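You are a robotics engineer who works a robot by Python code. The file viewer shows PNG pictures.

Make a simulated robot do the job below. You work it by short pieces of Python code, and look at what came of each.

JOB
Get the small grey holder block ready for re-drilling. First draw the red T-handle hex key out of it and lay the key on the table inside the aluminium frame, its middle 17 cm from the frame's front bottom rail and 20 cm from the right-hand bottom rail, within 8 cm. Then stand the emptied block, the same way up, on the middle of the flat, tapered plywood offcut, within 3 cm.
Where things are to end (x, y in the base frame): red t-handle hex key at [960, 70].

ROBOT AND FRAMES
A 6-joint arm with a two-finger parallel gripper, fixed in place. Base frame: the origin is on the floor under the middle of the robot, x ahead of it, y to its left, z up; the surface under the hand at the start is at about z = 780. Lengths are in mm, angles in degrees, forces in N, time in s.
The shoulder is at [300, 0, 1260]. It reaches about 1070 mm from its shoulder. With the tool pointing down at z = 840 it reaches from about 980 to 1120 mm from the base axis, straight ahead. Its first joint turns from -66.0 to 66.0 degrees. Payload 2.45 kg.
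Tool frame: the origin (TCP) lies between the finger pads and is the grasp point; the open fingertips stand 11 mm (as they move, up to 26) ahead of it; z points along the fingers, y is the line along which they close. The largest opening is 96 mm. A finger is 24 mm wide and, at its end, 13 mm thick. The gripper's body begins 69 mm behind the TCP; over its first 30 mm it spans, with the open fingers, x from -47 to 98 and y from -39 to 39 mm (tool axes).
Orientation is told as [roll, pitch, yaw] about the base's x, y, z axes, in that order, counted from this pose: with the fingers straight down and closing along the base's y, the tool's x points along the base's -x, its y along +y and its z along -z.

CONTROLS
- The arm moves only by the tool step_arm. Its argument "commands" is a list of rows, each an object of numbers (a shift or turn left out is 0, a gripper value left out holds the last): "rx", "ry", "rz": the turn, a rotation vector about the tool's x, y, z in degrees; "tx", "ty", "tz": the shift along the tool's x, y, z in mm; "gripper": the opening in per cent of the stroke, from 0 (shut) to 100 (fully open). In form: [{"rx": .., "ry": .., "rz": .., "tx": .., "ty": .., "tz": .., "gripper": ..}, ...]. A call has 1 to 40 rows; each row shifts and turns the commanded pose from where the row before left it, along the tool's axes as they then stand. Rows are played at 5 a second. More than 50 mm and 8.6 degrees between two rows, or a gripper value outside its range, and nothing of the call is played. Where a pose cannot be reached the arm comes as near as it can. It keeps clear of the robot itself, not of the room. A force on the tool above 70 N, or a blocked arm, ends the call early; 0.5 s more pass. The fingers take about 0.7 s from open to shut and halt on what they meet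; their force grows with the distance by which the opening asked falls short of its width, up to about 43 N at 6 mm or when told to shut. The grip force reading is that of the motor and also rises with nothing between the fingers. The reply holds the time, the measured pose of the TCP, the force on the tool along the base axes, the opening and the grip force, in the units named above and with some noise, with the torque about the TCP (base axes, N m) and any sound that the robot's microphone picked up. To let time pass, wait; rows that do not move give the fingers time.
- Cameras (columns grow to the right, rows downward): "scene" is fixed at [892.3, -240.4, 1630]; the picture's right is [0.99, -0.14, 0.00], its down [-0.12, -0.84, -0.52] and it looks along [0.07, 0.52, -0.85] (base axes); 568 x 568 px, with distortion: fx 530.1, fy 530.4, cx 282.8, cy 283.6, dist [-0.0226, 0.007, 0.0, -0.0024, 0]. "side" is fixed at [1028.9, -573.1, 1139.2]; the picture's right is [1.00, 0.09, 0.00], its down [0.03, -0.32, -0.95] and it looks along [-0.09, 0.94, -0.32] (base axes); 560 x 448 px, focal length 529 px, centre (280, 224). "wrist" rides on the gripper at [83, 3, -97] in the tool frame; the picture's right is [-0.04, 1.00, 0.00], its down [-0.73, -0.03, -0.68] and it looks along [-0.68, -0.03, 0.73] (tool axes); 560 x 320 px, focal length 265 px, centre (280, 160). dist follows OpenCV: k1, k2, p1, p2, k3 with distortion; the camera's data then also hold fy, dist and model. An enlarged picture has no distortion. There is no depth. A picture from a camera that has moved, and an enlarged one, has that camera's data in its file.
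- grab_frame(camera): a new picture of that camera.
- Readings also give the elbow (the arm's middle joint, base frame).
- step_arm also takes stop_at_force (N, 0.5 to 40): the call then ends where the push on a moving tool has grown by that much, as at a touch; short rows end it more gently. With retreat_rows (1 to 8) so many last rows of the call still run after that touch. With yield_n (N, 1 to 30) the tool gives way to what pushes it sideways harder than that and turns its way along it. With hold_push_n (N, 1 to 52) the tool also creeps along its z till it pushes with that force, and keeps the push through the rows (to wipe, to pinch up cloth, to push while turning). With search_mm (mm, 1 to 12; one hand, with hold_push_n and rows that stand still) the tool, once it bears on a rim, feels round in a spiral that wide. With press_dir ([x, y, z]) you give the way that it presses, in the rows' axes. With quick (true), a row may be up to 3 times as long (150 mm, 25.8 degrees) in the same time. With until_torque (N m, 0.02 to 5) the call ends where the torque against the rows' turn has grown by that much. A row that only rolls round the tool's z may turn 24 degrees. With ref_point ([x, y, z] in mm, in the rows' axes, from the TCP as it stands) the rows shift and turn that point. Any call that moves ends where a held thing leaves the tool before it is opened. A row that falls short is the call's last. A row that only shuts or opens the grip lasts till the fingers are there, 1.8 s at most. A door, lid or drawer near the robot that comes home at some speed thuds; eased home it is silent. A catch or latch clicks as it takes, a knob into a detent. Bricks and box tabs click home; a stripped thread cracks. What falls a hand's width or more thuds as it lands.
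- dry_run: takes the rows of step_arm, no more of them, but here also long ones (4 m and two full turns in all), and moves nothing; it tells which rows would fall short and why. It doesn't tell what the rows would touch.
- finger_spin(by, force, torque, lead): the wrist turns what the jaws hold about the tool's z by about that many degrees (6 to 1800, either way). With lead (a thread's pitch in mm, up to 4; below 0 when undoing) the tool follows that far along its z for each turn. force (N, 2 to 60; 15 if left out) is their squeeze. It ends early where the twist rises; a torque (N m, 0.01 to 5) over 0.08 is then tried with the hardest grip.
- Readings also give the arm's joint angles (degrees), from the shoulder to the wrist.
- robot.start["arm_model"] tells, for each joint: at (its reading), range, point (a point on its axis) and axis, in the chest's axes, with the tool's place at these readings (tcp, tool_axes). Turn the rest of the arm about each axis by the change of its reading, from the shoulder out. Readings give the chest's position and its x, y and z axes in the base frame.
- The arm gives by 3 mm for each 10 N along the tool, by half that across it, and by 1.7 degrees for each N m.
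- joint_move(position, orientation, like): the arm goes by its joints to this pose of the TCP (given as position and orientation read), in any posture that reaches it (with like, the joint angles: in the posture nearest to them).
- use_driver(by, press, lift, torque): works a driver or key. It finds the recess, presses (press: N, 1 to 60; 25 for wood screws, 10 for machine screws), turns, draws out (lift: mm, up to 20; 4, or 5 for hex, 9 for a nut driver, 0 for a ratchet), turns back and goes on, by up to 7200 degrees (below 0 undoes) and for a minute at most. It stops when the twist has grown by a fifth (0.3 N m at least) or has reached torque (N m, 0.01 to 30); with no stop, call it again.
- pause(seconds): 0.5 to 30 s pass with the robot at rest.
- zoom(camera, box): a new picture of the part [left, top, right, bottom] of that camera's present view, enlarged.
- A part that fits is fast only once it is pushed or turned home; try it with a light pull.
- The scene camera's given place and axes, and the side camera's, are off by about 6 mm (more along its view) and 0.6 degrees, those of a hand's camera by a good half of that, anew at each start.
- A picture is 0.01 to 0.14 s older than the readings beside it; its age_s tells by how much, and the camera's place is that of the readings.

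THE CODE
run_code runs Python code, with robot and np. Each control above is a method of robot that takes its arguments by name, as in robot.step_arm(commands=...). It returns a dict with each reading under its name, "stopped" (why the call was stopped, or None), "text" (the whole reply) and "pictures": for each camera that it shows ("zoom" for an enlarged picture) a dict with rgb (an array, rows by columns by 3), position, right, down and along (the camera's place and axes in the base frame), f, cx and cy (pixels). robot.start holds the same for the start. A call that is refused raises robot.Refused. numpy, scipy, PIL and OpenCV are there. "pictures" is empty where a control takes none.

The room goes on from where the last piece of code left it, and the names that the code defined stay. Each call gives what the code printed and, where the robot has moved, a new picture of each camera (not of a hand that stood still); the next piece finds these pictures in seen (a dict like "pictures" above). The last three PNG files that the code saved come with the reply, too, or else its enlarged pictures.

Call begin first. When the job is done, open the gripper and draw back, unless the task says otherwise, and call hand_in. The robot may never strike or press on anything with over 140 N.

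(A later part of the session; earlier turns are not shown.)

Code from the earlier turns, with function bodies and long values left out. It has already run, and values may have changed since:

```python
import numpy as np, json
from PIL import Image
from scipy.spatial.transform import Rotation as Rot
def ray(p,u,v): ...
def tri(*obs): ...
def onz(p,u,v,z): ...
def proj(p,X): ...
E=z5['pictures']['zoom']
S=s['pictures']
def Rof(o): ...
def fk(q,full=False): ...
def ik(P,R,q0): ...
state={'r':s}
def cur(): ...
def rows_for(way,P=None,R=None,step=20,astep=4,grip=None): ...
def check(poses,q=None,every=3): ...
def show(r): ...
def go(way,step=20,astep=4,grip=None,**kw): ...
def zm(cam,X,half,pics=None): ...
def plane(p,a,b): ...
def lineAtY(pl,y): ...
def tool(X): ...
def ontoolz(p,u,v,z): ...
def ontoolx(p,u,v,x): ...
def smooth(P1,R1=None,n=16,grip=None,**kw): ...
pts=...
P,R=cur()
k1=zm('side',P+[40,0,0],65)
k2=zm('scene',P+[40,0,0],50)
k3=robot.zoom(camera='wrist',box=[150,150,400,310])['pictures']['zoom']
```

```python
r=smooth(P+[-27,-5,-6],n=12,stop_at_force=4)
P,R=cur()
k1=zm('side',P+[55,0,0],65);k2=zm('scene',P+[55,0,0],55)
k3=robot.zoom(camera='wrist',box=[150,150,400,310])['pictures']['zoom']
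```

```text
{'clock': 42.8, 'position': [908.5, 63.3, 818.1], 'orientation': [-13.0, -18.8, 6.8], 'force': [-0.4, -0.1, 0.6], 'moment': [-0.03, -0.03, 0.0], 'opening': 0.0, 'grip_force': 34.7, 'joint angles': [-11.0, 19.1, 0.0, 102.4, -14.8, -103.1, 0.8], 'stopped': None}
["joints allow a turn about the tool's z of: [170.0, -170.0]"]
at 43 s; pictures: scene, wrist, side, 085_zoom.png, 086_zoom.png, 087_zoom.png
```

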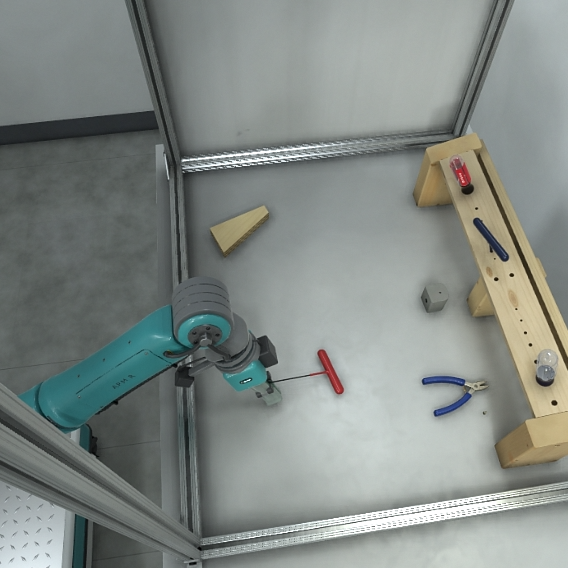

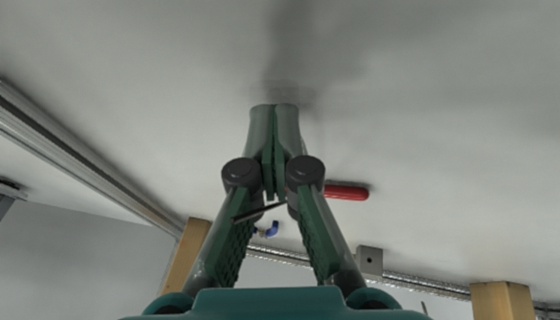

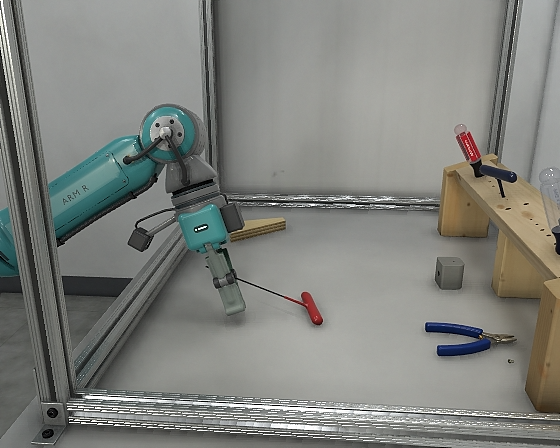

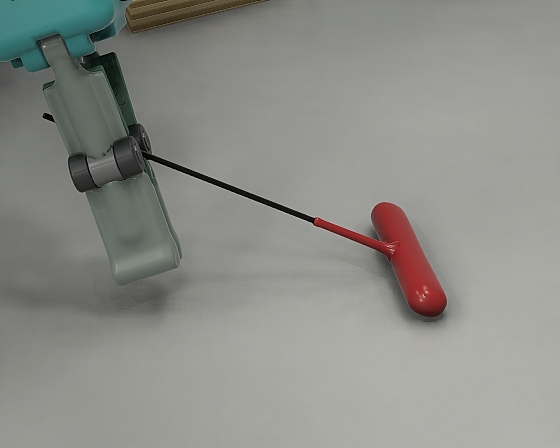

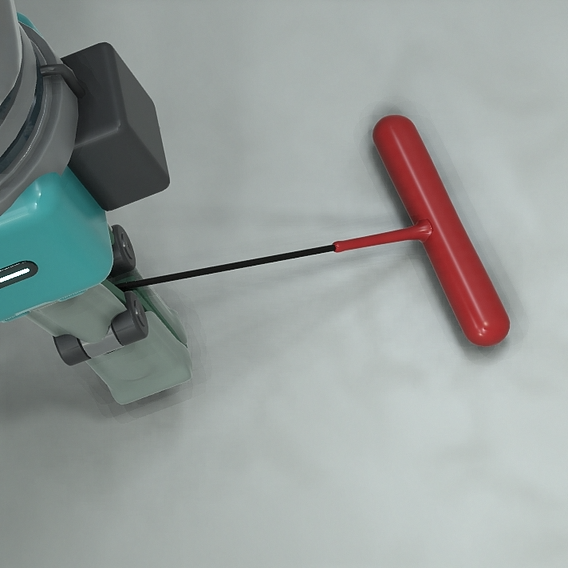

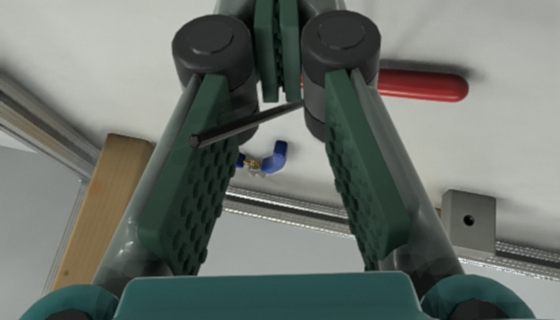

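```python
rows=[]
for g in (4,8,12,16,20,24,28): rows+= [{'gripper':g},{}]
r=show(robot.step_arm(commands=rows+[{}]*2))
P,R=cur()
k1=zm('side',P+[45,0,-10],65);k2=zm('scene',P+[45,0,-10],60)
```

```text
{'clock': 46.3, 'position': [910.3, 62.4, 817.2], 'orientation': [-13.4, -18.9, 6.8], 'force': [-0.5, -0.7, 1.1], 'moment': [0.02, 0.01, 0.01], 'opening': 27.0, 'grip_force': 0.2, 'joint angles': [-11.1, 19.1, 0.0, 102.3, -15.0, -102.8, 0.8], 'stopped': None}
['mean force: [-0.02, 0.11, 0.18]', "joints allow a turn about the tool's z of: [170.0, -170.0]"]
at 46 s; pictures: scene, wrist, side, 090_zoom.png, 091_zoom.png
```

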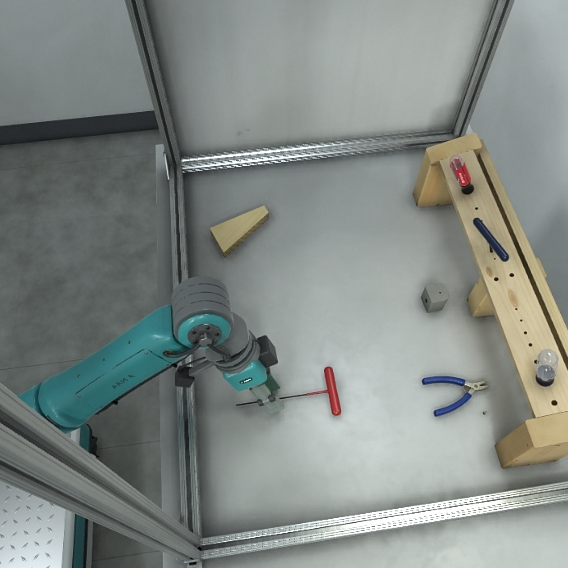

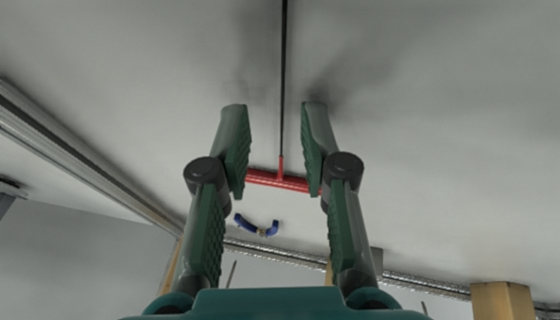

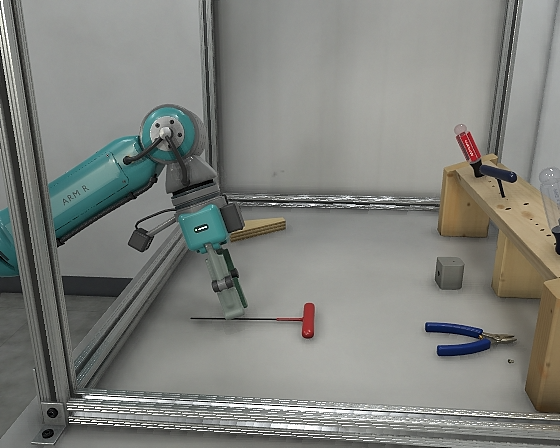

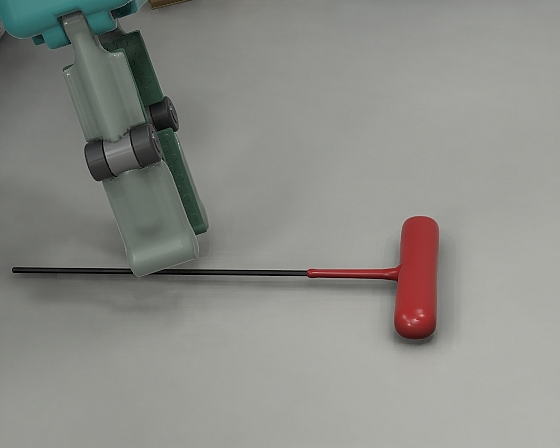

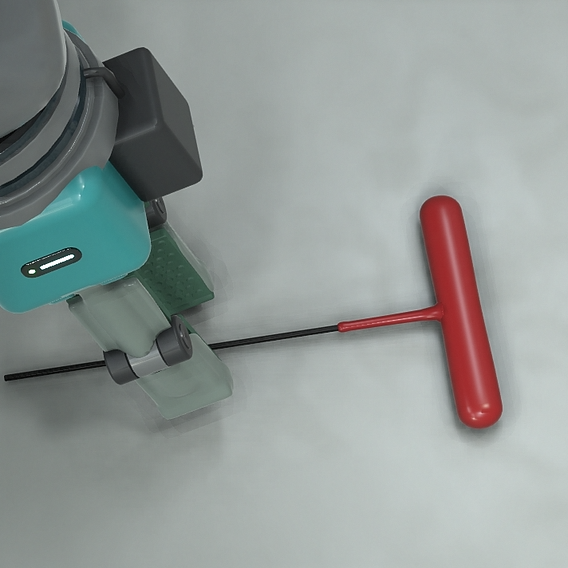

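```python
r=smooth(P+[0,0,40],n=6)
r=go([([990,120,900],Rof([0,-25,7]))],step=20,astep=4)
k1=zm('side',[945,55,790],65);k2=zm('scene',[945,55,790],65)
Image.fromarray(k1['rgb']).save('k1.png');Image.fromarray(k2['rgb']).save('k2.png')
```

```text
{'clock': 47.9, 'position': [909.4, 62.9, 858.2], 'orientation': [-13.4, -18.9, 6.8], 'force': [-0.2, -0.5, -0.5], 'moment': [0.0, 0.02, 0.04], 'opening': 27.0, 'grip_force': 0.0, 'joint angles': [-11.1, 21.5, 0.0, 105.2, -15.4, -108.0, -0.7], 'stopped': None}
["joints allow a turn about the tool's z of: [170.0, -170.0]"]
{'clock': 49.5, 'position': [990.6, 119.9, 899.4], 'orientation': [0.4, -24.8, 6.8], 'force': [-0.2, -1.4, -0.1], 'moment': [0.0, -0.02, 0.03], 'opening': 27.0, 'grip_force': 0.1, 'joint angles': [-10.2, 31.1, 0.0, 95.5, -1.2, -101.8, 2.9], 'stopped': None}
["joints allow a turn about the tool's z of: [170.0, -170.0]"]
at 49 s; pictures: scene, wrist, side, k1.png, k2.png
```

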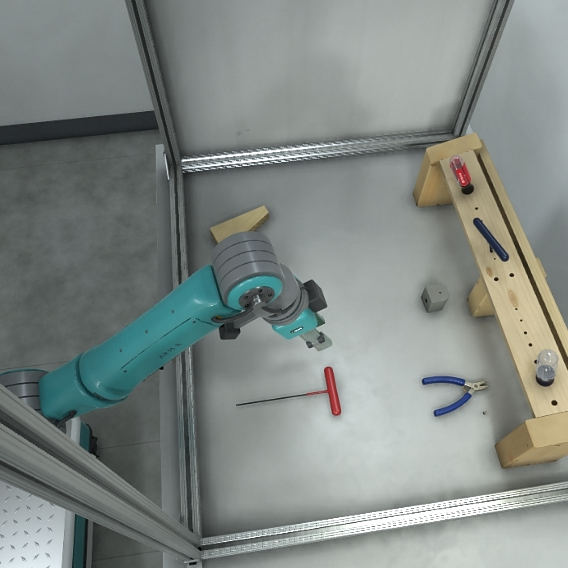

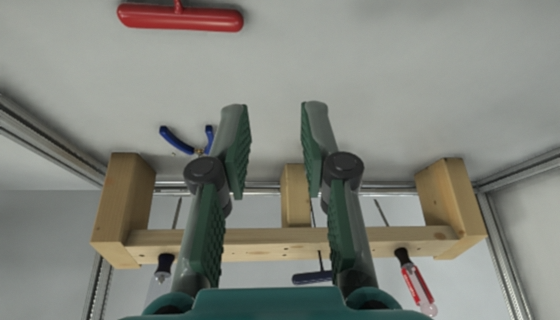

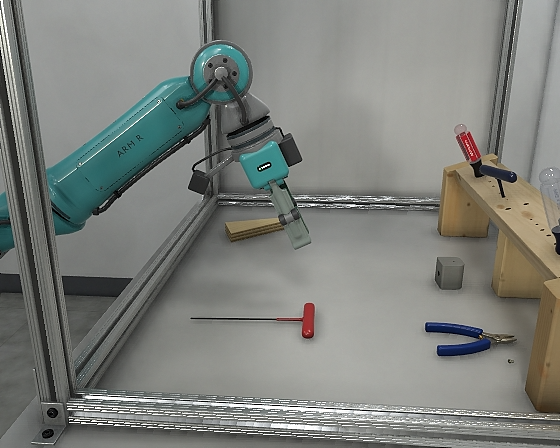

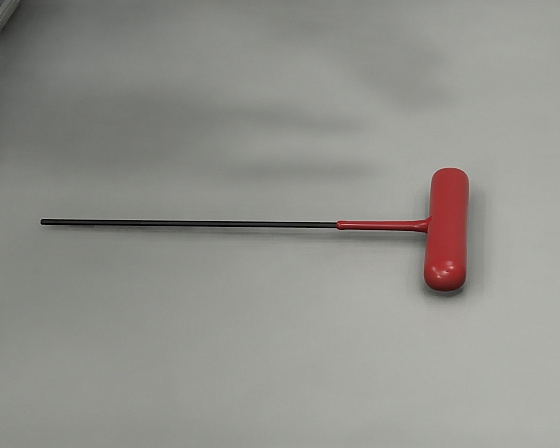

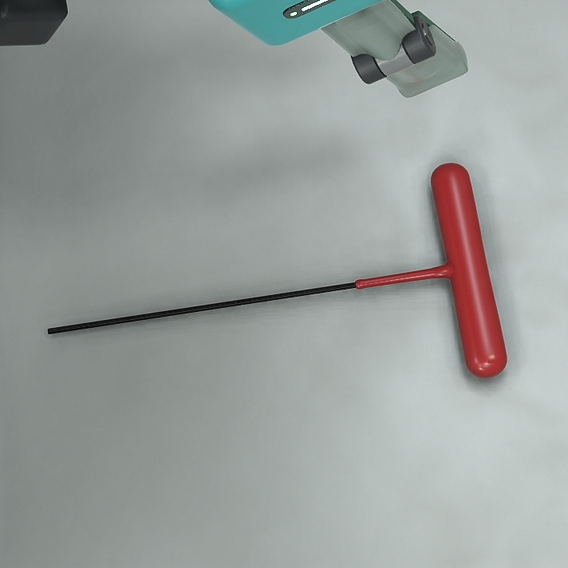

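```python
tip=tri((k1,41,222),(k2,48,331));h1=tri((k1,450,184),(k2,450,182));h2=tri((k1,445,272),(k2,487,358));print(tip,h1,h2)
hc=(h1[0]+h2[0])/2;print('handle',hc,'middle',(hc+[8,0,0]+tip[0])/2)
def Rt(th,az,top=False):
    R=Rof([0,-th,az]);return R@Rot.from_euler('z',180,degrees=True).as_matrix() if top else R
for th in (45,50,55,60):
    for top,q0s in ((False,[[-10,45,0,40,0,-30,0]]),(True,[[-10,45,0,40,0,-30,160],[-10,45,0,40,0,-30,-160],[-10,45,0,40,150,30,0],[-10,45,0,40,-150,30,0]])):
        R=Rt(th,3,top);P=np.array([1228,193,803.])-10*R[:,2]
        for q0 in q0s:
            q,e=ik(P,R,q0);print(th,top,q,round(e,1))
for az in (10,20,30,40,50,60):
    R=Rt(50,az,True);P=np.array([895,400,822.])-10*R[:,2]
    for q0 in ([-34,20,0,100,0,-80,160],[-34,20,0,100,0,-80,-160]):
        q,e=ik(P,R,q0);pts=fk(q,True)[2];print(az,q,round(e,1),pts[3],pts[5])
```

```text
(array([853.7,  48.3, 789.9]), [2.2, 2.2]) (array([1012.4,   84. ,  795.5]), [2.5, 2.5]) (array([1013.2,   13.7,  796.5]), [2.4, 2.4])
handle [1012.8   48.9  796. ] middle [937.2  48.6 793. ]
45 False [-13.6  58.2   0.   24.  -12.1 -38.3  17.1] 0.0
45 True [ -9.9  68.    0.    2.   10.6 -24.1 172. ] 54.1
45 True [ -13.6   58.2    0.    24.   -12.1  -38.3 -162.9] 0.0
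45 True [-13.6  68.6   0.    2.  163.4  27.2  22.4] 2.4
45 True [  -9.6   67.6    0.     2.  -164.    23.   -10.1] 60.4
50 False [-13.8  53.7   0.   30.9 -14.2 -35.9  18.5] 0.0
50 True [-10.2  66.8   0.    2.   10.9 -18.  172. ] 52.1
50 True [ -13.8   53.7    0.    30.9  -14.1  -35.9 -161.5] 0.0
50 True [-14.   54.4   0.   29.3 164.   35.2  20.3] 4.1
50 True [ -10.    66.4    0.     2.  -164.    17.   -10.8] 56.8
55 False [-14.   50.6   0.   34.6 -17.2 -31.8  21.1] 0.0
55 True [-10.6  65.4   0.    2.   11.2 -11.6 172. ] 50.2
55 True [ -14.    50.6    0.    34.6  -17.2  -31.8 -159. ] 0.0
55 True [-14.   50.6   0.   34.6 162.8  31.8  21. ] 0.0
55 True [ -10.4   65.1    0.     2.  -164.    10.6  -11.5] 53.3
60 False [-14.1  48.4   0.   36.4 -21.7 -26.9  25.1] 0.0
60 True [-10.9  64.    0.    2.   11.4  -4.9 172. ] 48.0
60 True [ -14.1   48.4    0.    36.4  -21.6  -26.9 -154.9] 0.0
60 True [-14.1  48.4   0.   36.4 158.4  26.9  25.1] 0.0
60 True [ -10.9   63.7    0.     2.  -164.     4.   -12.1] 49.2
10 [-28.7  15.    0.   98.4   3.5 -61.4 172. ] 144.2 [436.7  74.2 841.2] [768.7 256.4 960.1]
10 [ -41.4   18.5    0.    94.9  -25.1  -69.9 -149.4] 0.0 [436.2 118.9 851.5] [720.3 369.2 970.9]
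20 [-29.9  15.4   0.   98.2   4.5 -62.3 172. ] 96.0 [437.5  78.3 842.2] [765.5 266.8 962.5]
20 [ -38.5   16.9    0.    97.2  -15.4  -66.4 -161.6] 0.0 [433.1 104.8 846.7] [728.3 339.3 970.9]
30 [-31.   15.8   0.   98.2   5.5 -63.4 172. ] 47.9 [438.5  82.4 843.4] [762.2 276.7 966.1]
30 [ -36.1   16.2    0.    98.2   -6.5  -64.6 -172. ] 9.7 [432.7  96.  844.4] [736.9 318.  969.8]
40 [-32.   16.3   0.   98.2   6.8 -64.9 172. ] 0.0 [439.9  86.6 844.7] [759.1 286.  970.9]
40 [ -37.2   15.7    0.    98.2   -5.3  -63.2 -172. ] 57.8 [428.3  96.3 843.1] [729.3 324.5 965.3]
50 [-28.8  17.2   0.   96.9  17.5 -67.  159. ] 0.0 [450.5  82.1 847.5] [781.  264.1 970.9]
50 [ -38.3   15.3    0.    98.2   -4.3  -62.1 -172. ] 105.9 [424.1  97.  842. ] [721.2 331.4 962. ]
60 [-26.   19.    0.   94.3  27.  -70.7 147. ] 0.0 [465.7  80.1 852.9] [806.3 246.4 970.9]
60 [ -39.4   14.9    0.    98.4   -3.3  -61.3 -172. ] 154.1 [420.1  97.8 841. ] [712.7 338.3 959.8]
at 49 s; pictures: none, as the robot has not moved
```

```python
RA=Rt(55,3);Rb=Rt(55,3,True)
rz=lambda a:Rot.from_euler('z',a,degrees=True).as_matrix()
PA=np.array([1110,170,910.])
way=[(PA,RA),(PA,RA@rz(-90)),(PA,RA@rz(-179.9))]
rows,poses=rows_for(way,step=20,astep=7.5);print(len(rows));q=check(poses)
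print(robot.dry_run(commands=rows)['text'])
r=go(way,step=20,astep=7.5,grip=75)
```

```text
31
0 [1007.7  127.1  900.9] [-10.8  31.    0.   94.3  -2.  -96.2   3.7] err 0.0 el [560.6  49.4 900.1] wr [ 900.6  114.4 1094.5] z@rail 1020
3 [1058.8  148.5  905.5] [-12.7  31.2   0.   89.9  -5.5 -79.4   6.9] err 0.0 el [560.3  58.  901.2] wr [ 910.9  136.7 1070. ] z@rail 1002
6 [1110.  170.  910.] [-14.4  32.4   0.   82.7 -10.6 -61.1  11.8] err 0.0 el [565.5  67.5 906.7] wr [ 928.7  160.6 1037.1] z@rail 980
9 [1110.  170.  910.] [-14.4  32.4   0.   82.7 -10.6 -61.1 -10.7] err 0.0 el [565.5  67.5 906.7] wr [ 928.7  160.6 1037.1] z@rail 980
12 [1110.  170.  910.] [-14.4  32.4   0.   82.7 -10.6 -61.1 -33.2] err 0.0 el [565.5  67.5 906.7] wr [ 928.7  160.5 1037.1] z@rail 980
15 [1110.  170.  910.] [-14.4  32.4   0.   82.7 -10.6 -61.1 -55.7] err 0.0 el [565.5  67.5 906.7] wr [ 928.7  160.5 1037.1] z@rail 980
18 [1110.  170.  910.] [-14.4  32.4   0.   82.7 -10.6 -61.1 -78.2] err 0.0 el [565.5  67.5 906.7] wr [ 928.7  160.5 1037.1] z@rail 980
21 [1110.  170.  910.] [ -14.4   32.4    0.    82.7  -10.6  -61.1 -100.7] err 0.0 el [565.5  67.5 906.7] wr [ 928.7  160.5 1037.1] z@rail 980
24 [1110.  170.  910.] [ -14.4   32.4    0.    82.7  -10.6  -61.1 -123.2] err 0.0 el [565.5  67.5 906.7] wr [ 928.7  160.5 1037.1] z@rail 980
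27 [1110.  170.  910.] [ -14.4   32.4    0.    82.7  -10.6  -61.1 -145.7] err 0.0 el [565.5  67.5 906.7] wr [ 928.7  160.5 1037.1] z@rail 980
30 [1110.  170.  910.] [ -14.4   32.4    0.    82.7  -10.6  -61.1 -168.1] err 0.0 el [565.5  67.5 906.7] wr [ 928.8  160.5 1037.1] z@rail 980
every row is in reach
{'clock': 56.1, 'position': [1110.6, 169.3, 910.5], 'orientation': [0.2, 54.9, -176.7], 'force': [-0.7, -0.1, 1.0], 'moment': [0.04, 0.03, -0.01], 'opening': 72.0, 'grip_force': 0.1, 'joint angles': [-14.2, 32.4, 0.0, 83.3, -10.4, -61.5, -168.7], 'stopped': None}
["joints allow a turn about the tool's z of: [340.0, 0.0]"]
at 56 s; pictures: scene, wrist, side
```

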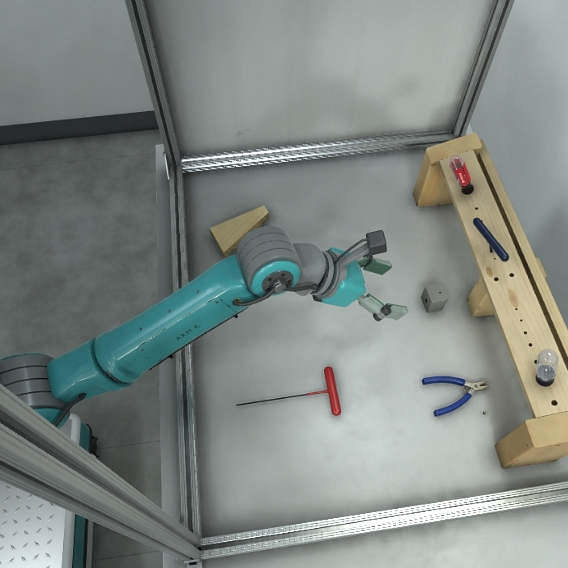

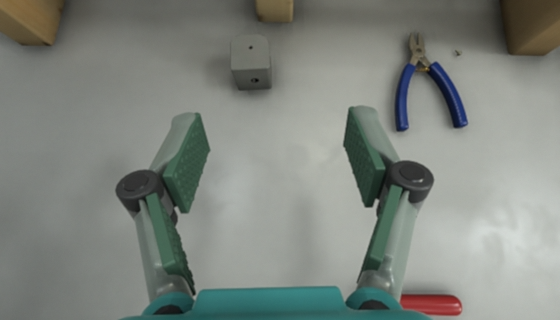

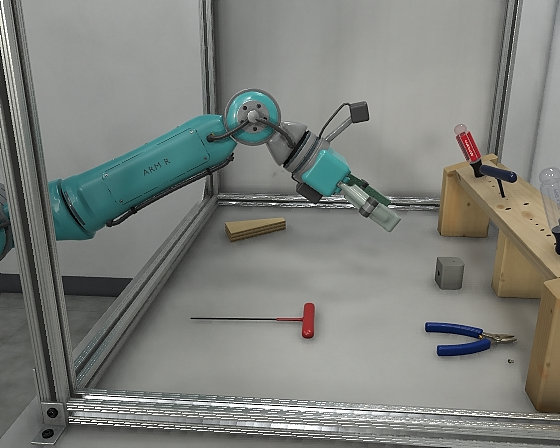

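```python
b1=robot.zoom(camera='wrist',box=[190,25,313,95])['pictures']['zoom']
Pb=np.array([1228,193,803.])-10*Rb[:,2]
r=go([(Pb-65*Rb[:,2]+[0,0,5],Rb)],step=12)
r=show(robot.step_arm(commands=[{}]*3))
b2=zm('wrist',[1228,193,805],50)
```

```text
{'clock': 58.2, 'position': [1165.4, 189.2, 850.6], 'orientation': [0.1, 55.1, -176.9], 'force': [0.1, -0.5, -0.5], 'moment': [0.02, 0.02, 0.04], 'opening': 72.0, 'grip_force': 0.1, 'joint angles': [-14.8, 38.9, 0.0, 63.0, -12.9, -48.1, -164.6], 'stopped': None}
["joints allow a turn about the tool's z of: [330.0, 0.0]"]
{'clock': 58.8, 'position': [1165.3, 189.1, 850.5], 'orientation': [0.0, 55.1, -176.9], 'force': [0.8, 0.3, 0.8], 'moment': [0.05, 0.0, -0.02], 'opening': 72.0, 'grip_force': 0.1, 'joint angles': [-14.7, 38.9, 0.0, 63.0, -12.9, -48.1, -164.6], 'stopped': None}
['mean force: [-0.03, 0.05, 0.04]', "joints allow a turn about the tool's z of: [330.0, 0.0]"]
at 59 s; pictures: scene, wrist, side, 101_zoom.png, 104_zoom.png
```

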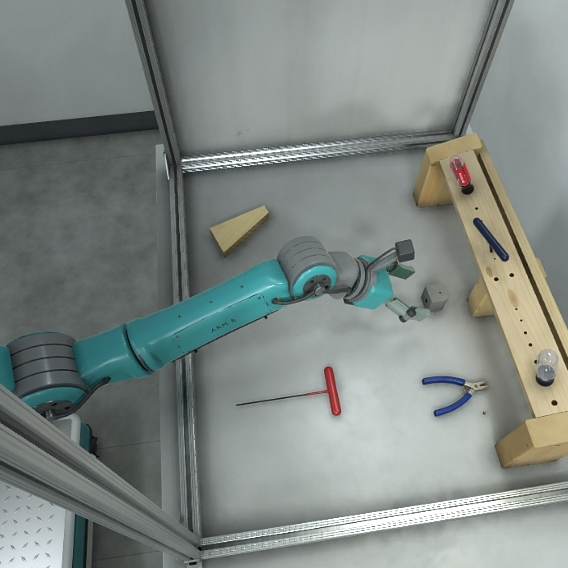

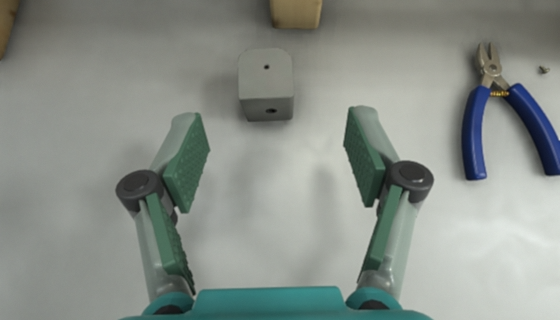

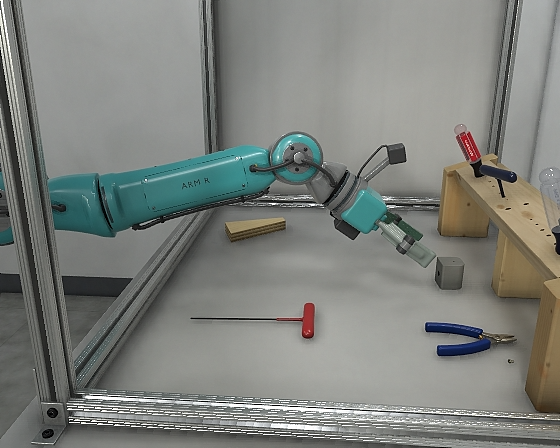

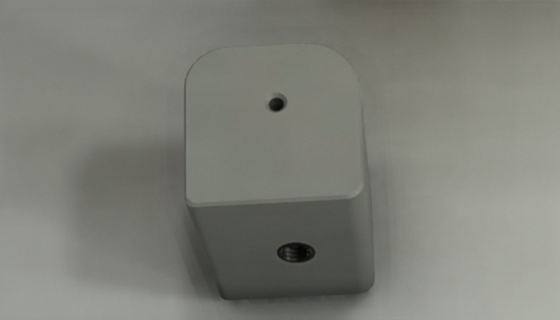

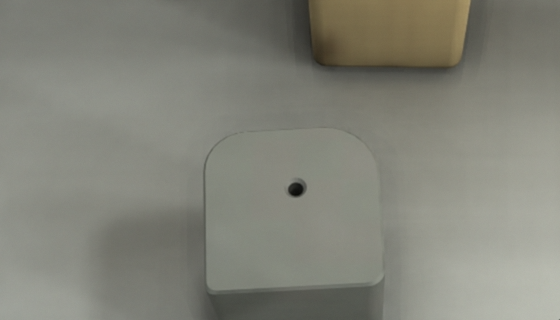

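```python
print({k:v for k,v in b2.items() if k!='rgb'})
print(proj(b2,[1228,193,805]),proj(b1,[1228,193,805]))
print('hole',tri((b1,277,102),(b2,296,187)), tri((b1,277,102),(b2,296,187),(E,280,181)))
print('nearL',tri((b1,188,203),(b2,208,290)),'nearR',tri((b1,361,196),(b2,383,282)))
for zt in (818,822):
  for p,c in ((b1,[(277,102),(186,185),(186,90),(364,180),(360,90),(200,203),(350,197),(230,46),(310,43)]),(b2,[(296,187),(206,275),(204,175),(383,268),(378,172),(220,290),(370,283),(250,131),(325,127)])):
    print([tuple(onz(p,*uv,zt)[:2]) for uv in c])
b3=robot.zoom(camera='wrist',box=[180,35,355,135])['pictures']['zoom']
```

```text
{'position': array([1135.7,  186.3,  974.2]), 'right': array([ 0., -1., -0.]), 'down': array([-1. , -0. , -0.2]), 'along': array([ 0.2,  0. , -1. ]), 'f': 849.1, 'cx': 339.2, 'cy': 486.4, 'age_s': 0.033}
[346.  234.7] [326.6 149.9]
hole (array([1241.1,  204.7,  802.2]), [0.0, 0.0]) (array([1224.7,  198.7,  827.7]), [1.9, 3.3, 4.7])
nearL (array([1213.5,  221.3,  807.7]), [0.5, 0.5]) nearR (array([1215.1,  184.9,  808.8]), [0.1, 0.1])
[(np.float64(1230.0), np.float64(201.8)), (np.float64(1211.4), np.float64(218.9)), (np.float64(1232.6), np.float64(220.4)), (np.float64(1212.9), np.float64(183.6)), (np.float64(1232.9), np.float64(185.2)), (np.float64(1207.5), np.float64(215.8)), (np.float64(1209.2), np.float64(186.2)), (np.float64(1242.7), np.float64(212.1)), (np.float64(1243.6), np.float64(195.8))]
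[(np.float64(1231.4), np.float64(203.0)), (np.float64(1211.7), np.float64(220.2)), (np.float64(1233.9), np.float64(222.1)), (np.float64(1213.8), np.float64(184.9)), (np.float64(1235.0), np.float64(186.4)), (np.float64(1208.6), np.float64(217.2)), (np.float64(1210.5), np.float64(187.4)), (np.float64(1244.2), np.float64(213.1)), (np.float64(1245.2), np.float64(197.5))]
[(np.float64(1227.2), np.float64(201.1)), (np.float64(1208.9), np.float64(217.8)), (np.float64(1229.7), np.float64(219.3)), (np.float64(1210.4), np.float64(183.2)), (np.float64(1230.1), np.float64(184.8)), (np.float64(1205.1), np.float64(214.8)), (np.float64(1206.7), np.float64(185.8)), (np.float64(1239.7), np.float64(211.2)), (np.float64(1240.5), np.float64(195.2))]
[(np.float64(1229.0), np.float64(202.6)), (np.float64(1209.8), np.float64(219.4)), (np.float64(1231.4), np.float64(221.2)), (np.float64(1211.8), np.float64(184.9)), (np.float64(1232.5), np.float64(186.4)), (np.float64(1206.7), np.float64(216.4)), (np.float64(1208.6), np.float64(187.4)), (np.float64(1241.4), np.float64(212.4)), (np.float64(1242.4), np.float64(197.3))]
at 59 s; pictures: 106_zoom.png
```

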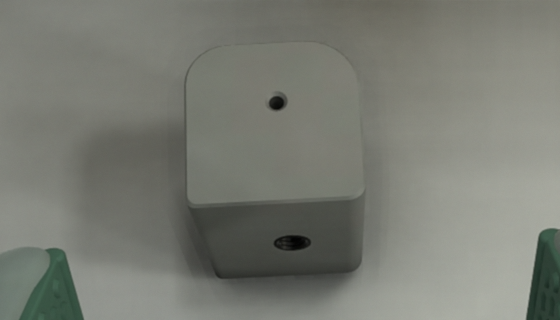

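```python
def zm(cam,X,half):
    p=robot.grab_frame(camera=cam)['pictures'][cam] if cam=='wrist' else S[cam]
    u,v=proj(p,X);h,w=p['rgb'].shape[:2];hw=half*w/h
    u=min(max(u,hw),w-hw);v=min(max(v,half),h-half)
    return robot.zoom(camera=cam,box=[int(round(u-hw)),int(round(v-half)),int(round(u+hw)),int(round(v+half))])['pictures']['zoom']
Rb=Rt(55,4,True);Pb=np.array([1218.5,200,812.])
print(ik(Pb,Rb,state['r']['joint angles']))
r=go([(Pb-50*Rb[:,2]+[0,0,3],Rb),(Pb-25*Rb[:,2],Rb)],step=8,grip=66,stop_at_force=5)
r=show(robot.step_arm(commands=[{}]*3))
b4=robot.zoom(camera='wrist',box=[160,60,388,190])['pictures']['zoom']
a1=zm('side',[1205,195,815],40)
```

```text
(array([ -14.3,   50.4,    0. ,   35.4,  -15.9,  -32.3, -160.5]), np.float64(2.322491712802578e-13))
{'clock': 61.0, 'position': [1200.0, 199.7, 827.2], 'orientation': [0.1, 54.9, -176.3], 'force': [-0.3, 0.5, 0.9], 'moment': [-0.03, 0.01, 0.02], 'opening': 62.9, 'grip_force': 0.1, 'joint angles': [-14.7, 45.0, 0.0, 48.5, -14.3, -39.9, -162.5], 'stopped': None}
["joints allow a turn about the tool's z of: [330.0, -10.0]"]
{'clock': 61.7, 'position': [1199.7, 199.8, 826.9], 'orientation': [0.1, 54.9, -176.3], 'force': [-0.5, 0.4, 0.6], 'moment': [-0.06, 0.0, 0.01], 'opening': 62.9, 'grip_force': 0.0, 'joint angles': [-14.7, 45.0, 0.0, 48.5, -14.3, -40.0, -162.5], 'stopped': None}
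['mean force: [-0.2, -0.06, -0.13]', "joints allow a turn about the tool's z of: [330.0, -10.0]"]
at 62 s; pictures: scene, wrist, side, 109_zoom.png, 110_zoom.png
```

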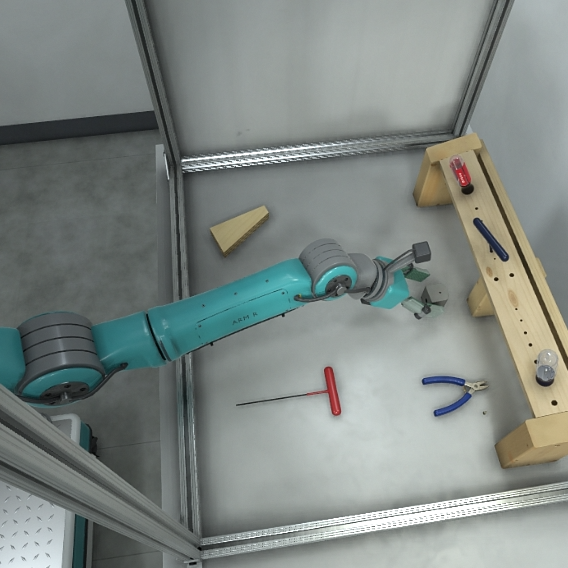

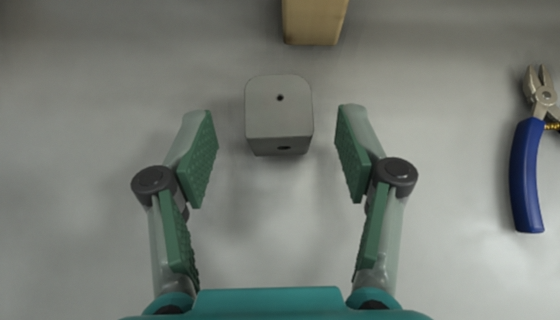

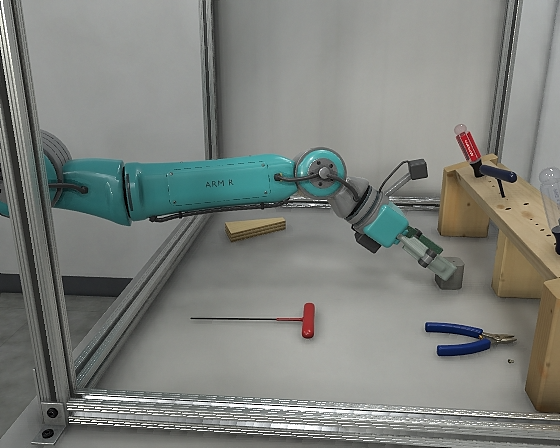

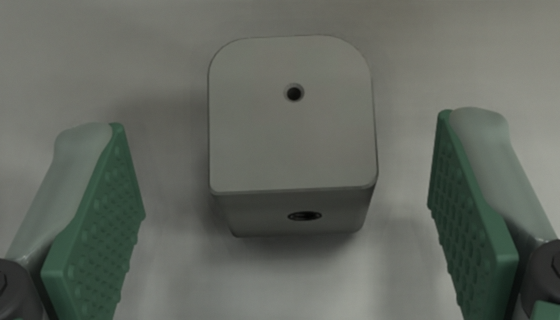

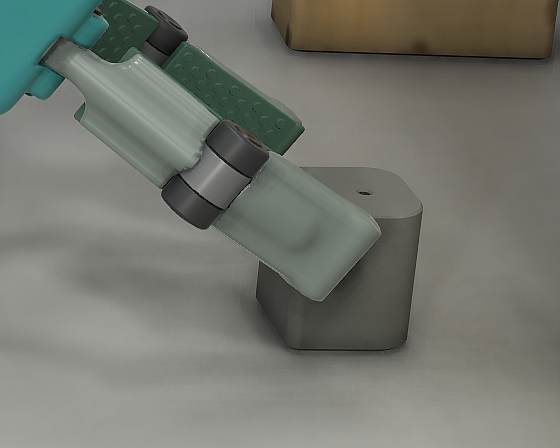

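```python
P,R=cur()
c=[onz(b4,*uv,819) for uv in [(210,180),(208,80),(377,172),(372,76),(222,192),(365,186),(250,38),(322,35)]]
print(np.array(c))
cen=(c[0]+c[1]+c[2]+c[3])/4;print('side mid',cen,R.T@(cen-P))
print('tips',ontoolx(b4,122,124,11),ontoolx(b4,440,111,11),ontoolx(b4,146,216,-11),ontoolx(b4,427,205,-11))
mid=(ontoolx(b4,122,124,11)[1]+ontoolx(b4,440,111,11)[1])/2
dy=(R.T@(cen-P))[1]-mid;print(dy)
r=show(robot.step_arm(commands=[{'ty':float(dy),'tz':3}]+[{'tz':4}]*5+[{}]*2,stop_at_force=4))
b5=robot.zoom(camera='wrist',box=[160,80,388,210])['pictures']['zoom']
a1=zm('side',[1205,195,810],40)
```

```text
[[1210.3  218.6  819. ]
 [1233.3  220.6  819. ]
 [1213.1  183.1  819. ]
 [1235.2  184.5  819. ]
 [1207.7  215.9  819. ]
 [1210.   185.6  819. ]
 [1243.7  211.9  819. ]
 [1244.8  195.8  819. ]]
side mid [1223.   201.7  819. ] [ 7.  -0.4 23.6]
tips [ 11.  -35.9  20.4] [11.  30.7 21.2] [-11.  -34.5  16.4] [-11.   29.6  17.2]
2.178641021173808
{'clock': 63.6, 'position': [1218.6, 198.6, 814.3], 'orientation': [0.1, 54.9, -176.3], 'force': [-0.5, -0.5, 0.0], 'moment': [-0.01, -0.02, 0.0], 'opening': 62.9, 'grip_force': 0.0, 'joint angles': [-14.3, 49.8, 0.0, 37.4, -15.9, -33.7, -160.4], 'stopped': None}
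['mean force: [0.47, -0.06, -0.08]', "joints allow a turn about the tool's z of: [330.0, -10.0]"]
at 64 s; pictures: scene, wrist, side, 113_zoom.png, 114_zoom.png
```

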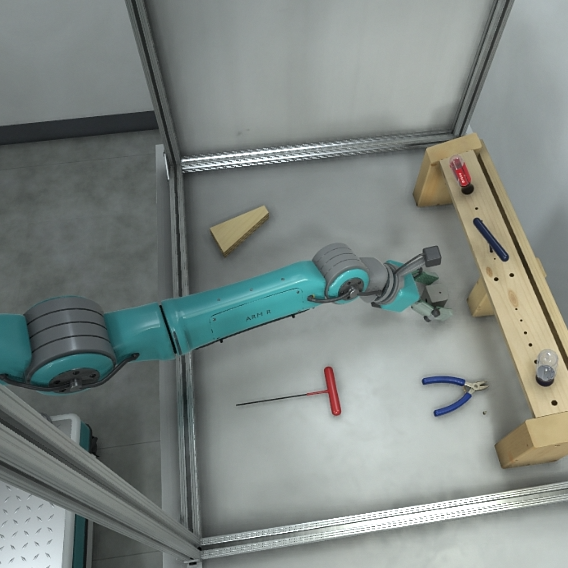

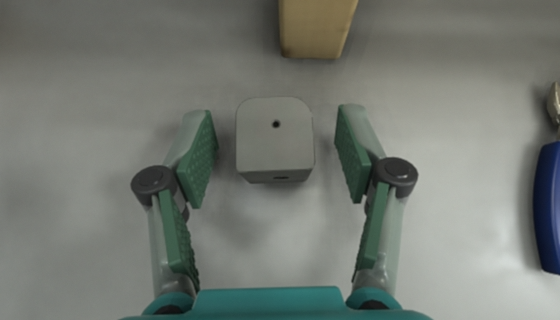

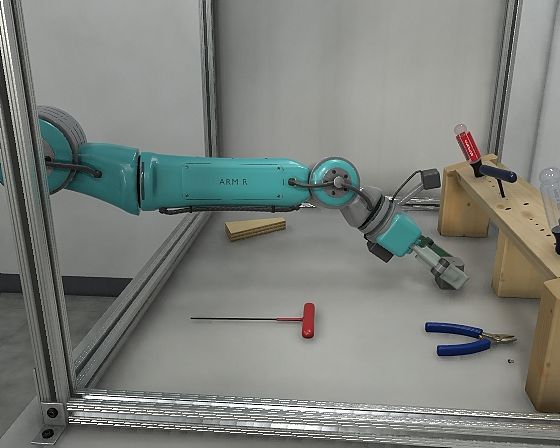

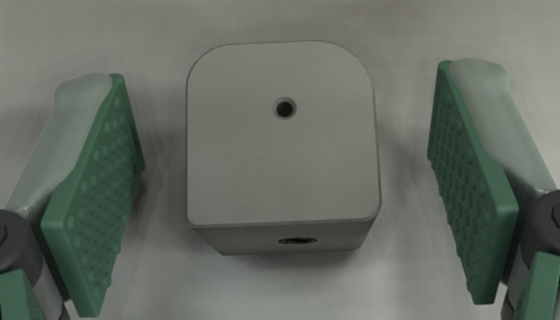

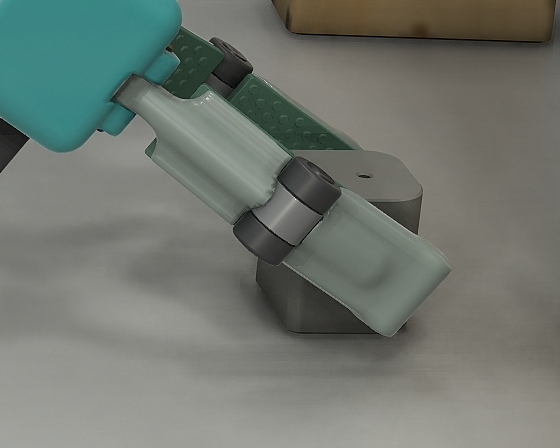

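```python
P,R=cur()
d=R.T@np.array([-1,0,-2.])
r=show(robot.step_arm(commands=[{'tx':float(d[0]),'ty':float(d[1]),'tz':float(d[2]),'gripper':52},{'gripper':44},{'gripper':40},{},{'gripper':36},{},{'gripper':32},{},{'gripper':26},{},{},{}]))
b5=robot.zoom(camera='wrist',box=[160,80,388,210])['pictures']['zoom']
a1=zm('side',[1205,195,810],40)
Pgrasp,Rgrasp=cur()
```

```text
{'clock': 66.7, 'position': [1216.9, 198.3, 812.1], 'orientation': [-0.3, 55.1, -176.8], 'force': [0.6, 0.8, -0.2], 'moment': [-0.02, 0.01, -0.02], 'opening': 35.1, 'grip_force': 42.2, 'joint angles': [-14.2, 49.4, 0.0, 37.8, -15.7, -33.4, -160.5], 'stopped': None}
['mean force: [-0.07, 0.13, -0.12]', "joints allow a turn about the tool's z of: [330.0, -10.0]"]
at 67 s; pictures: scene, wrist, side, 117_zoom.png, 118_zoom.png
```

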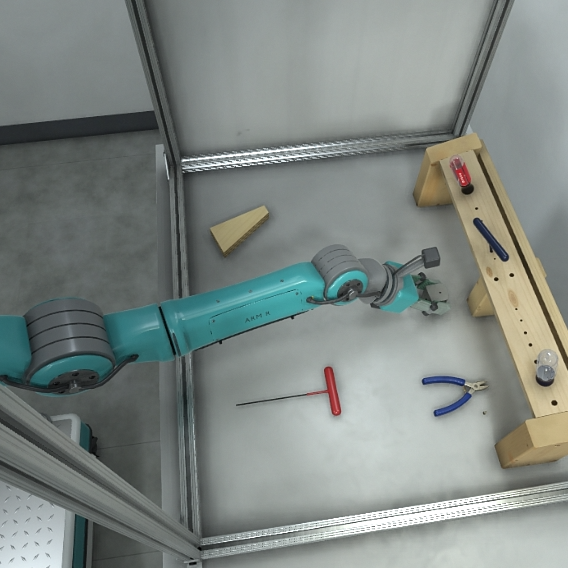

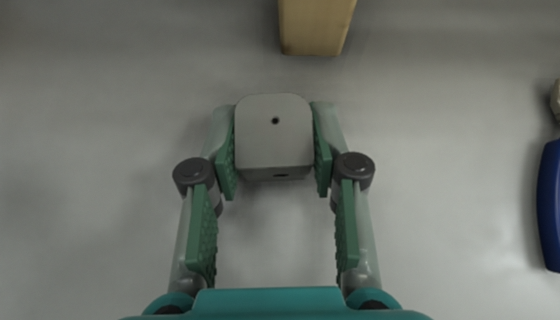

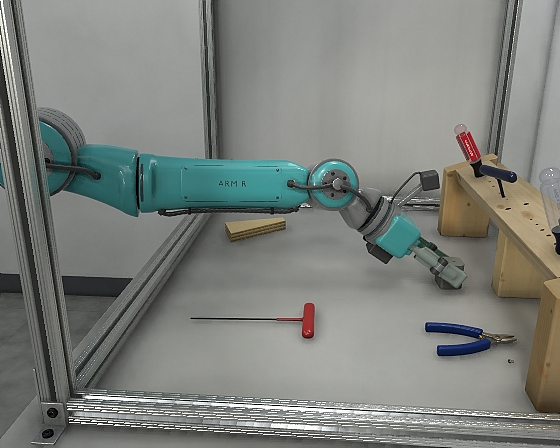

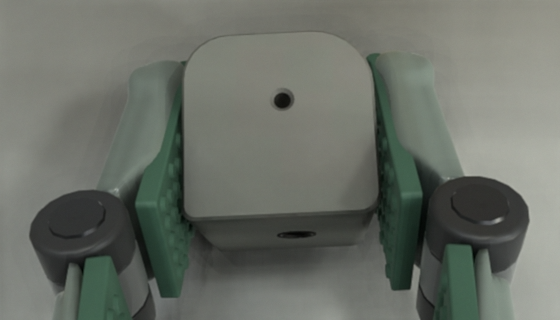

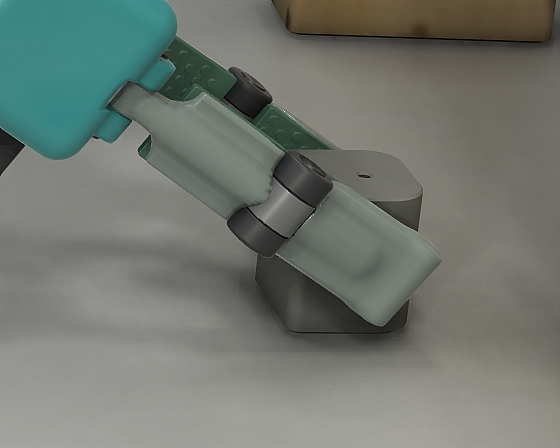

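```python
P,R=cur()
r=smooth(P+[-10,0,35],n=10)
r=show(robot.pause(seconds=1.5))
b6=robot.zoom(camera='wrist',box=[160,80,388,210])['pictures']['zoom']
a1=zm('side',[1200,195,830],45)
Rrel=lambda az:Rot.from_euler('z',az-3.2,degrees=True).as_matrix()@Rgrasp
way=[([1120,230,858],Rrel(5)),([930,350,862],Rrel(15))]
rows,poses=rows_for(way,step=12);print(len(rows));q=check(poses)
print(ik(np.array([888,400,830.]),Rrel(20),q))
print(robot.dry_run(commands=rows)['text'])
```

```text
{'clock': 69.1, 'position': [1207.8, 198.3, 846.8], 'orientation': [-0.4, 55.0, -176.8], 'force': [0.3, 0.4, -1.0], 'moment': [-0.01, 0.01, -0.03], 'opening': 35.1, 'grip_force': 42.2, 'joint angles': [-14.4, 46.4, 0.0, 48.7, -13.4, -41.2, -163.4], 'stopped': None}
["joints allow a turn about the tool's z of: [330.0, -10.0]"]
{'clock': 70.6, 'position': [1207.8, 198.3, 846.7], 'orientation': [-0.4, 55.0, -176.8], 'force': [-0.4, 0.4, -1.3], 'moment': [0.06, -0.01, 0.0], 'opening': 35.1, 'grip_force': 42.1, 'joint angles': [-14.4, 46.4, 0.0, 48.7, -13.4, -41.1, -163.4], 'stopped': None}
['mean force: [-0.06, -0.11, -1.15]']
27
0 [1196.8  202.3  848.1] [ -14.9   44.8    0.    51.4  -13.4  -42.4 -163.4] err 0.0 el [632.1  87.8 973.6] wr [1015.7  189.9  975.2] z@rail 974
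3 [1163.9  214.2  852.4] [ -16.4   39.6    0.    61.5  -13.2  -47.4 -163.9] err 0.0 el [603.5  88.5 943.7] wr [982.9 199.8 979.3] z@rail 959
6 [1131.   226.   856.6] [ -17.9   35.2    0.    69.8  -13.4  -51.4 -163.9] err 0.0 el [577.1  89.1 920.6] wr [950.  209.7 983.5] z@rail 953
9 [1100.   242.6  858.4] [ -19.8   31.7    0.    76.1  -13.5  -54.2 -164. ] err 0.0 el [553.9  90.8 903.5] wr [919.4 222.3 985.2] z@rail 952
12 [1070.   261.6  859.1] [ -21.9   28.7    0.    81.2  -13.7  -56.4 -164.1] err 0.0 el [532.6  92.8 889.8] wr [890.  236.3 985.9] z@rail 954
15 [1040.   280.5  859.7] [ -24.1   25.9    0.    85.8  -14.   -58.3 -163.9] err 0.0 el [512.2  94.3 878.2] wr [860.8 250.3 986.5] z@rail 958
18 [1010.   299.5  860.3] [ -26.5   23.4    0.    90.   -14.5  -60.  -163.5] err 0.0 el [492.7  95.3 868.3] wr [831.7 264.3 987.1] z@rail 966
21 [980.  318.4 860.9] [ -29.    21.1    0.    93.7  -15.2  -61.6 -162.9] err 0.0 el [474.2  95.9 859.9] wr [802.8 278.3 987.8] z@rail 975
24 [950.  337.4 861.6] [ -31.7   18.9    0.    97.   -16.   -63.  -162.2] err 0.0 el [456.7  96.1 852.8] wr [773.9 292.4 988.4] z@rail 987
26 [930. 350. 862.] [ -33.6   17.6    0.    99.   -16.7  -63.9 -161.6] err 0.0 el [445.6  96.  848.7] wr [754.8 301.8 988.8] z@rail 996
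(array([ -39. ,   15.2,    0. ,   97.6,  -17.5,  -60.3, -160. ]), np.float64(2.7962814159790423e-13))
every row is in reach
at 71 s; pictures: scene, wrist, side, 122_zoom.png, 123_zoom.png
```

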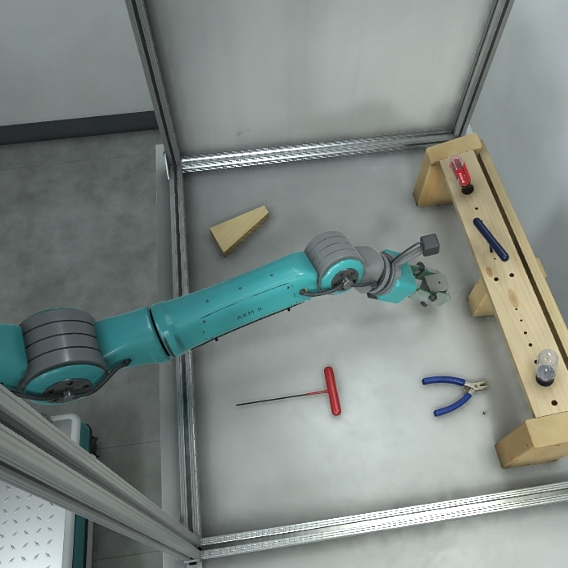

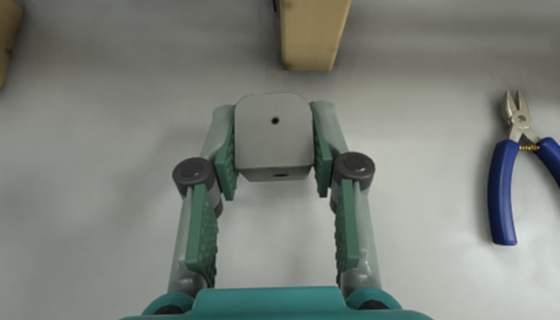

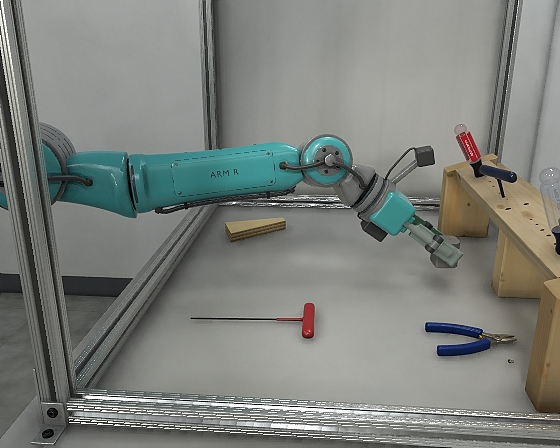

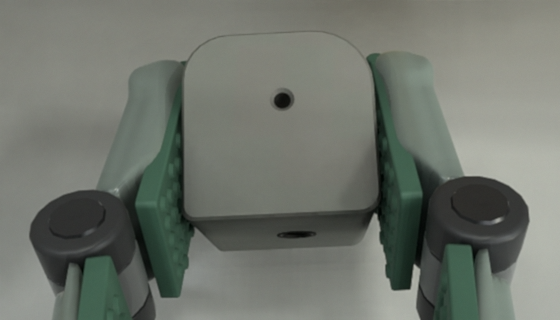

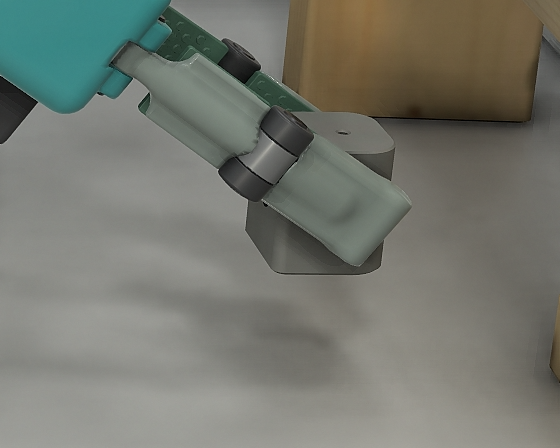

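```python
r=go([([1120,230,858],Rrel(5)),([930,340,862],Rrel(15))],step=12)
r=show(robot.step_arm(commands=[{}]*3))
o1=robot.grab_frame(camera='wrist')['pictures']['wrist']
o1z=robot.zoom(camera='wrist',box=[40,60,320,260])['pictures']['zoom']
```

```text
{'clock': 76.5, 'position': [928.6, 340.0, 861.0], 'orientation': [0.2, 55.1, -164.6], 'force': [0.0, 0.5, -1.2], 'moment': [0.01, 0.04, -0.01], 'opening': 35.1, 'grip_force': 41.9, 'joint angles': [-32.9, 16.8, 0.0, 100.4, -16.1, -64.3, -162.7], 'stopped': None}
["joints allow a turn about the tool's z of: [330.0, -10.0]"]
{'clock': 77.2, 'position': [928.3, 339.5, 861.2], 'orientation': [0.2, 55.1, -164.6], 'force': [0.1, 0.3, -1.8], 'moment': [0.0, -0.04, 0.01], 'opening': 35.1, 'grip_force': 42.2, 'joint angles': [-32.8, 16.8, 0.0, 100.5, -16.1, -64.3, -162.7], 'stopped': None}
['mean force: [0.07, -0.02, -1.3]', "joints allow a turn about the tool's z of: [330.0, -10.0]"]
at 77 s; pictures: scene, wrist, side, 129_zoom.png
```

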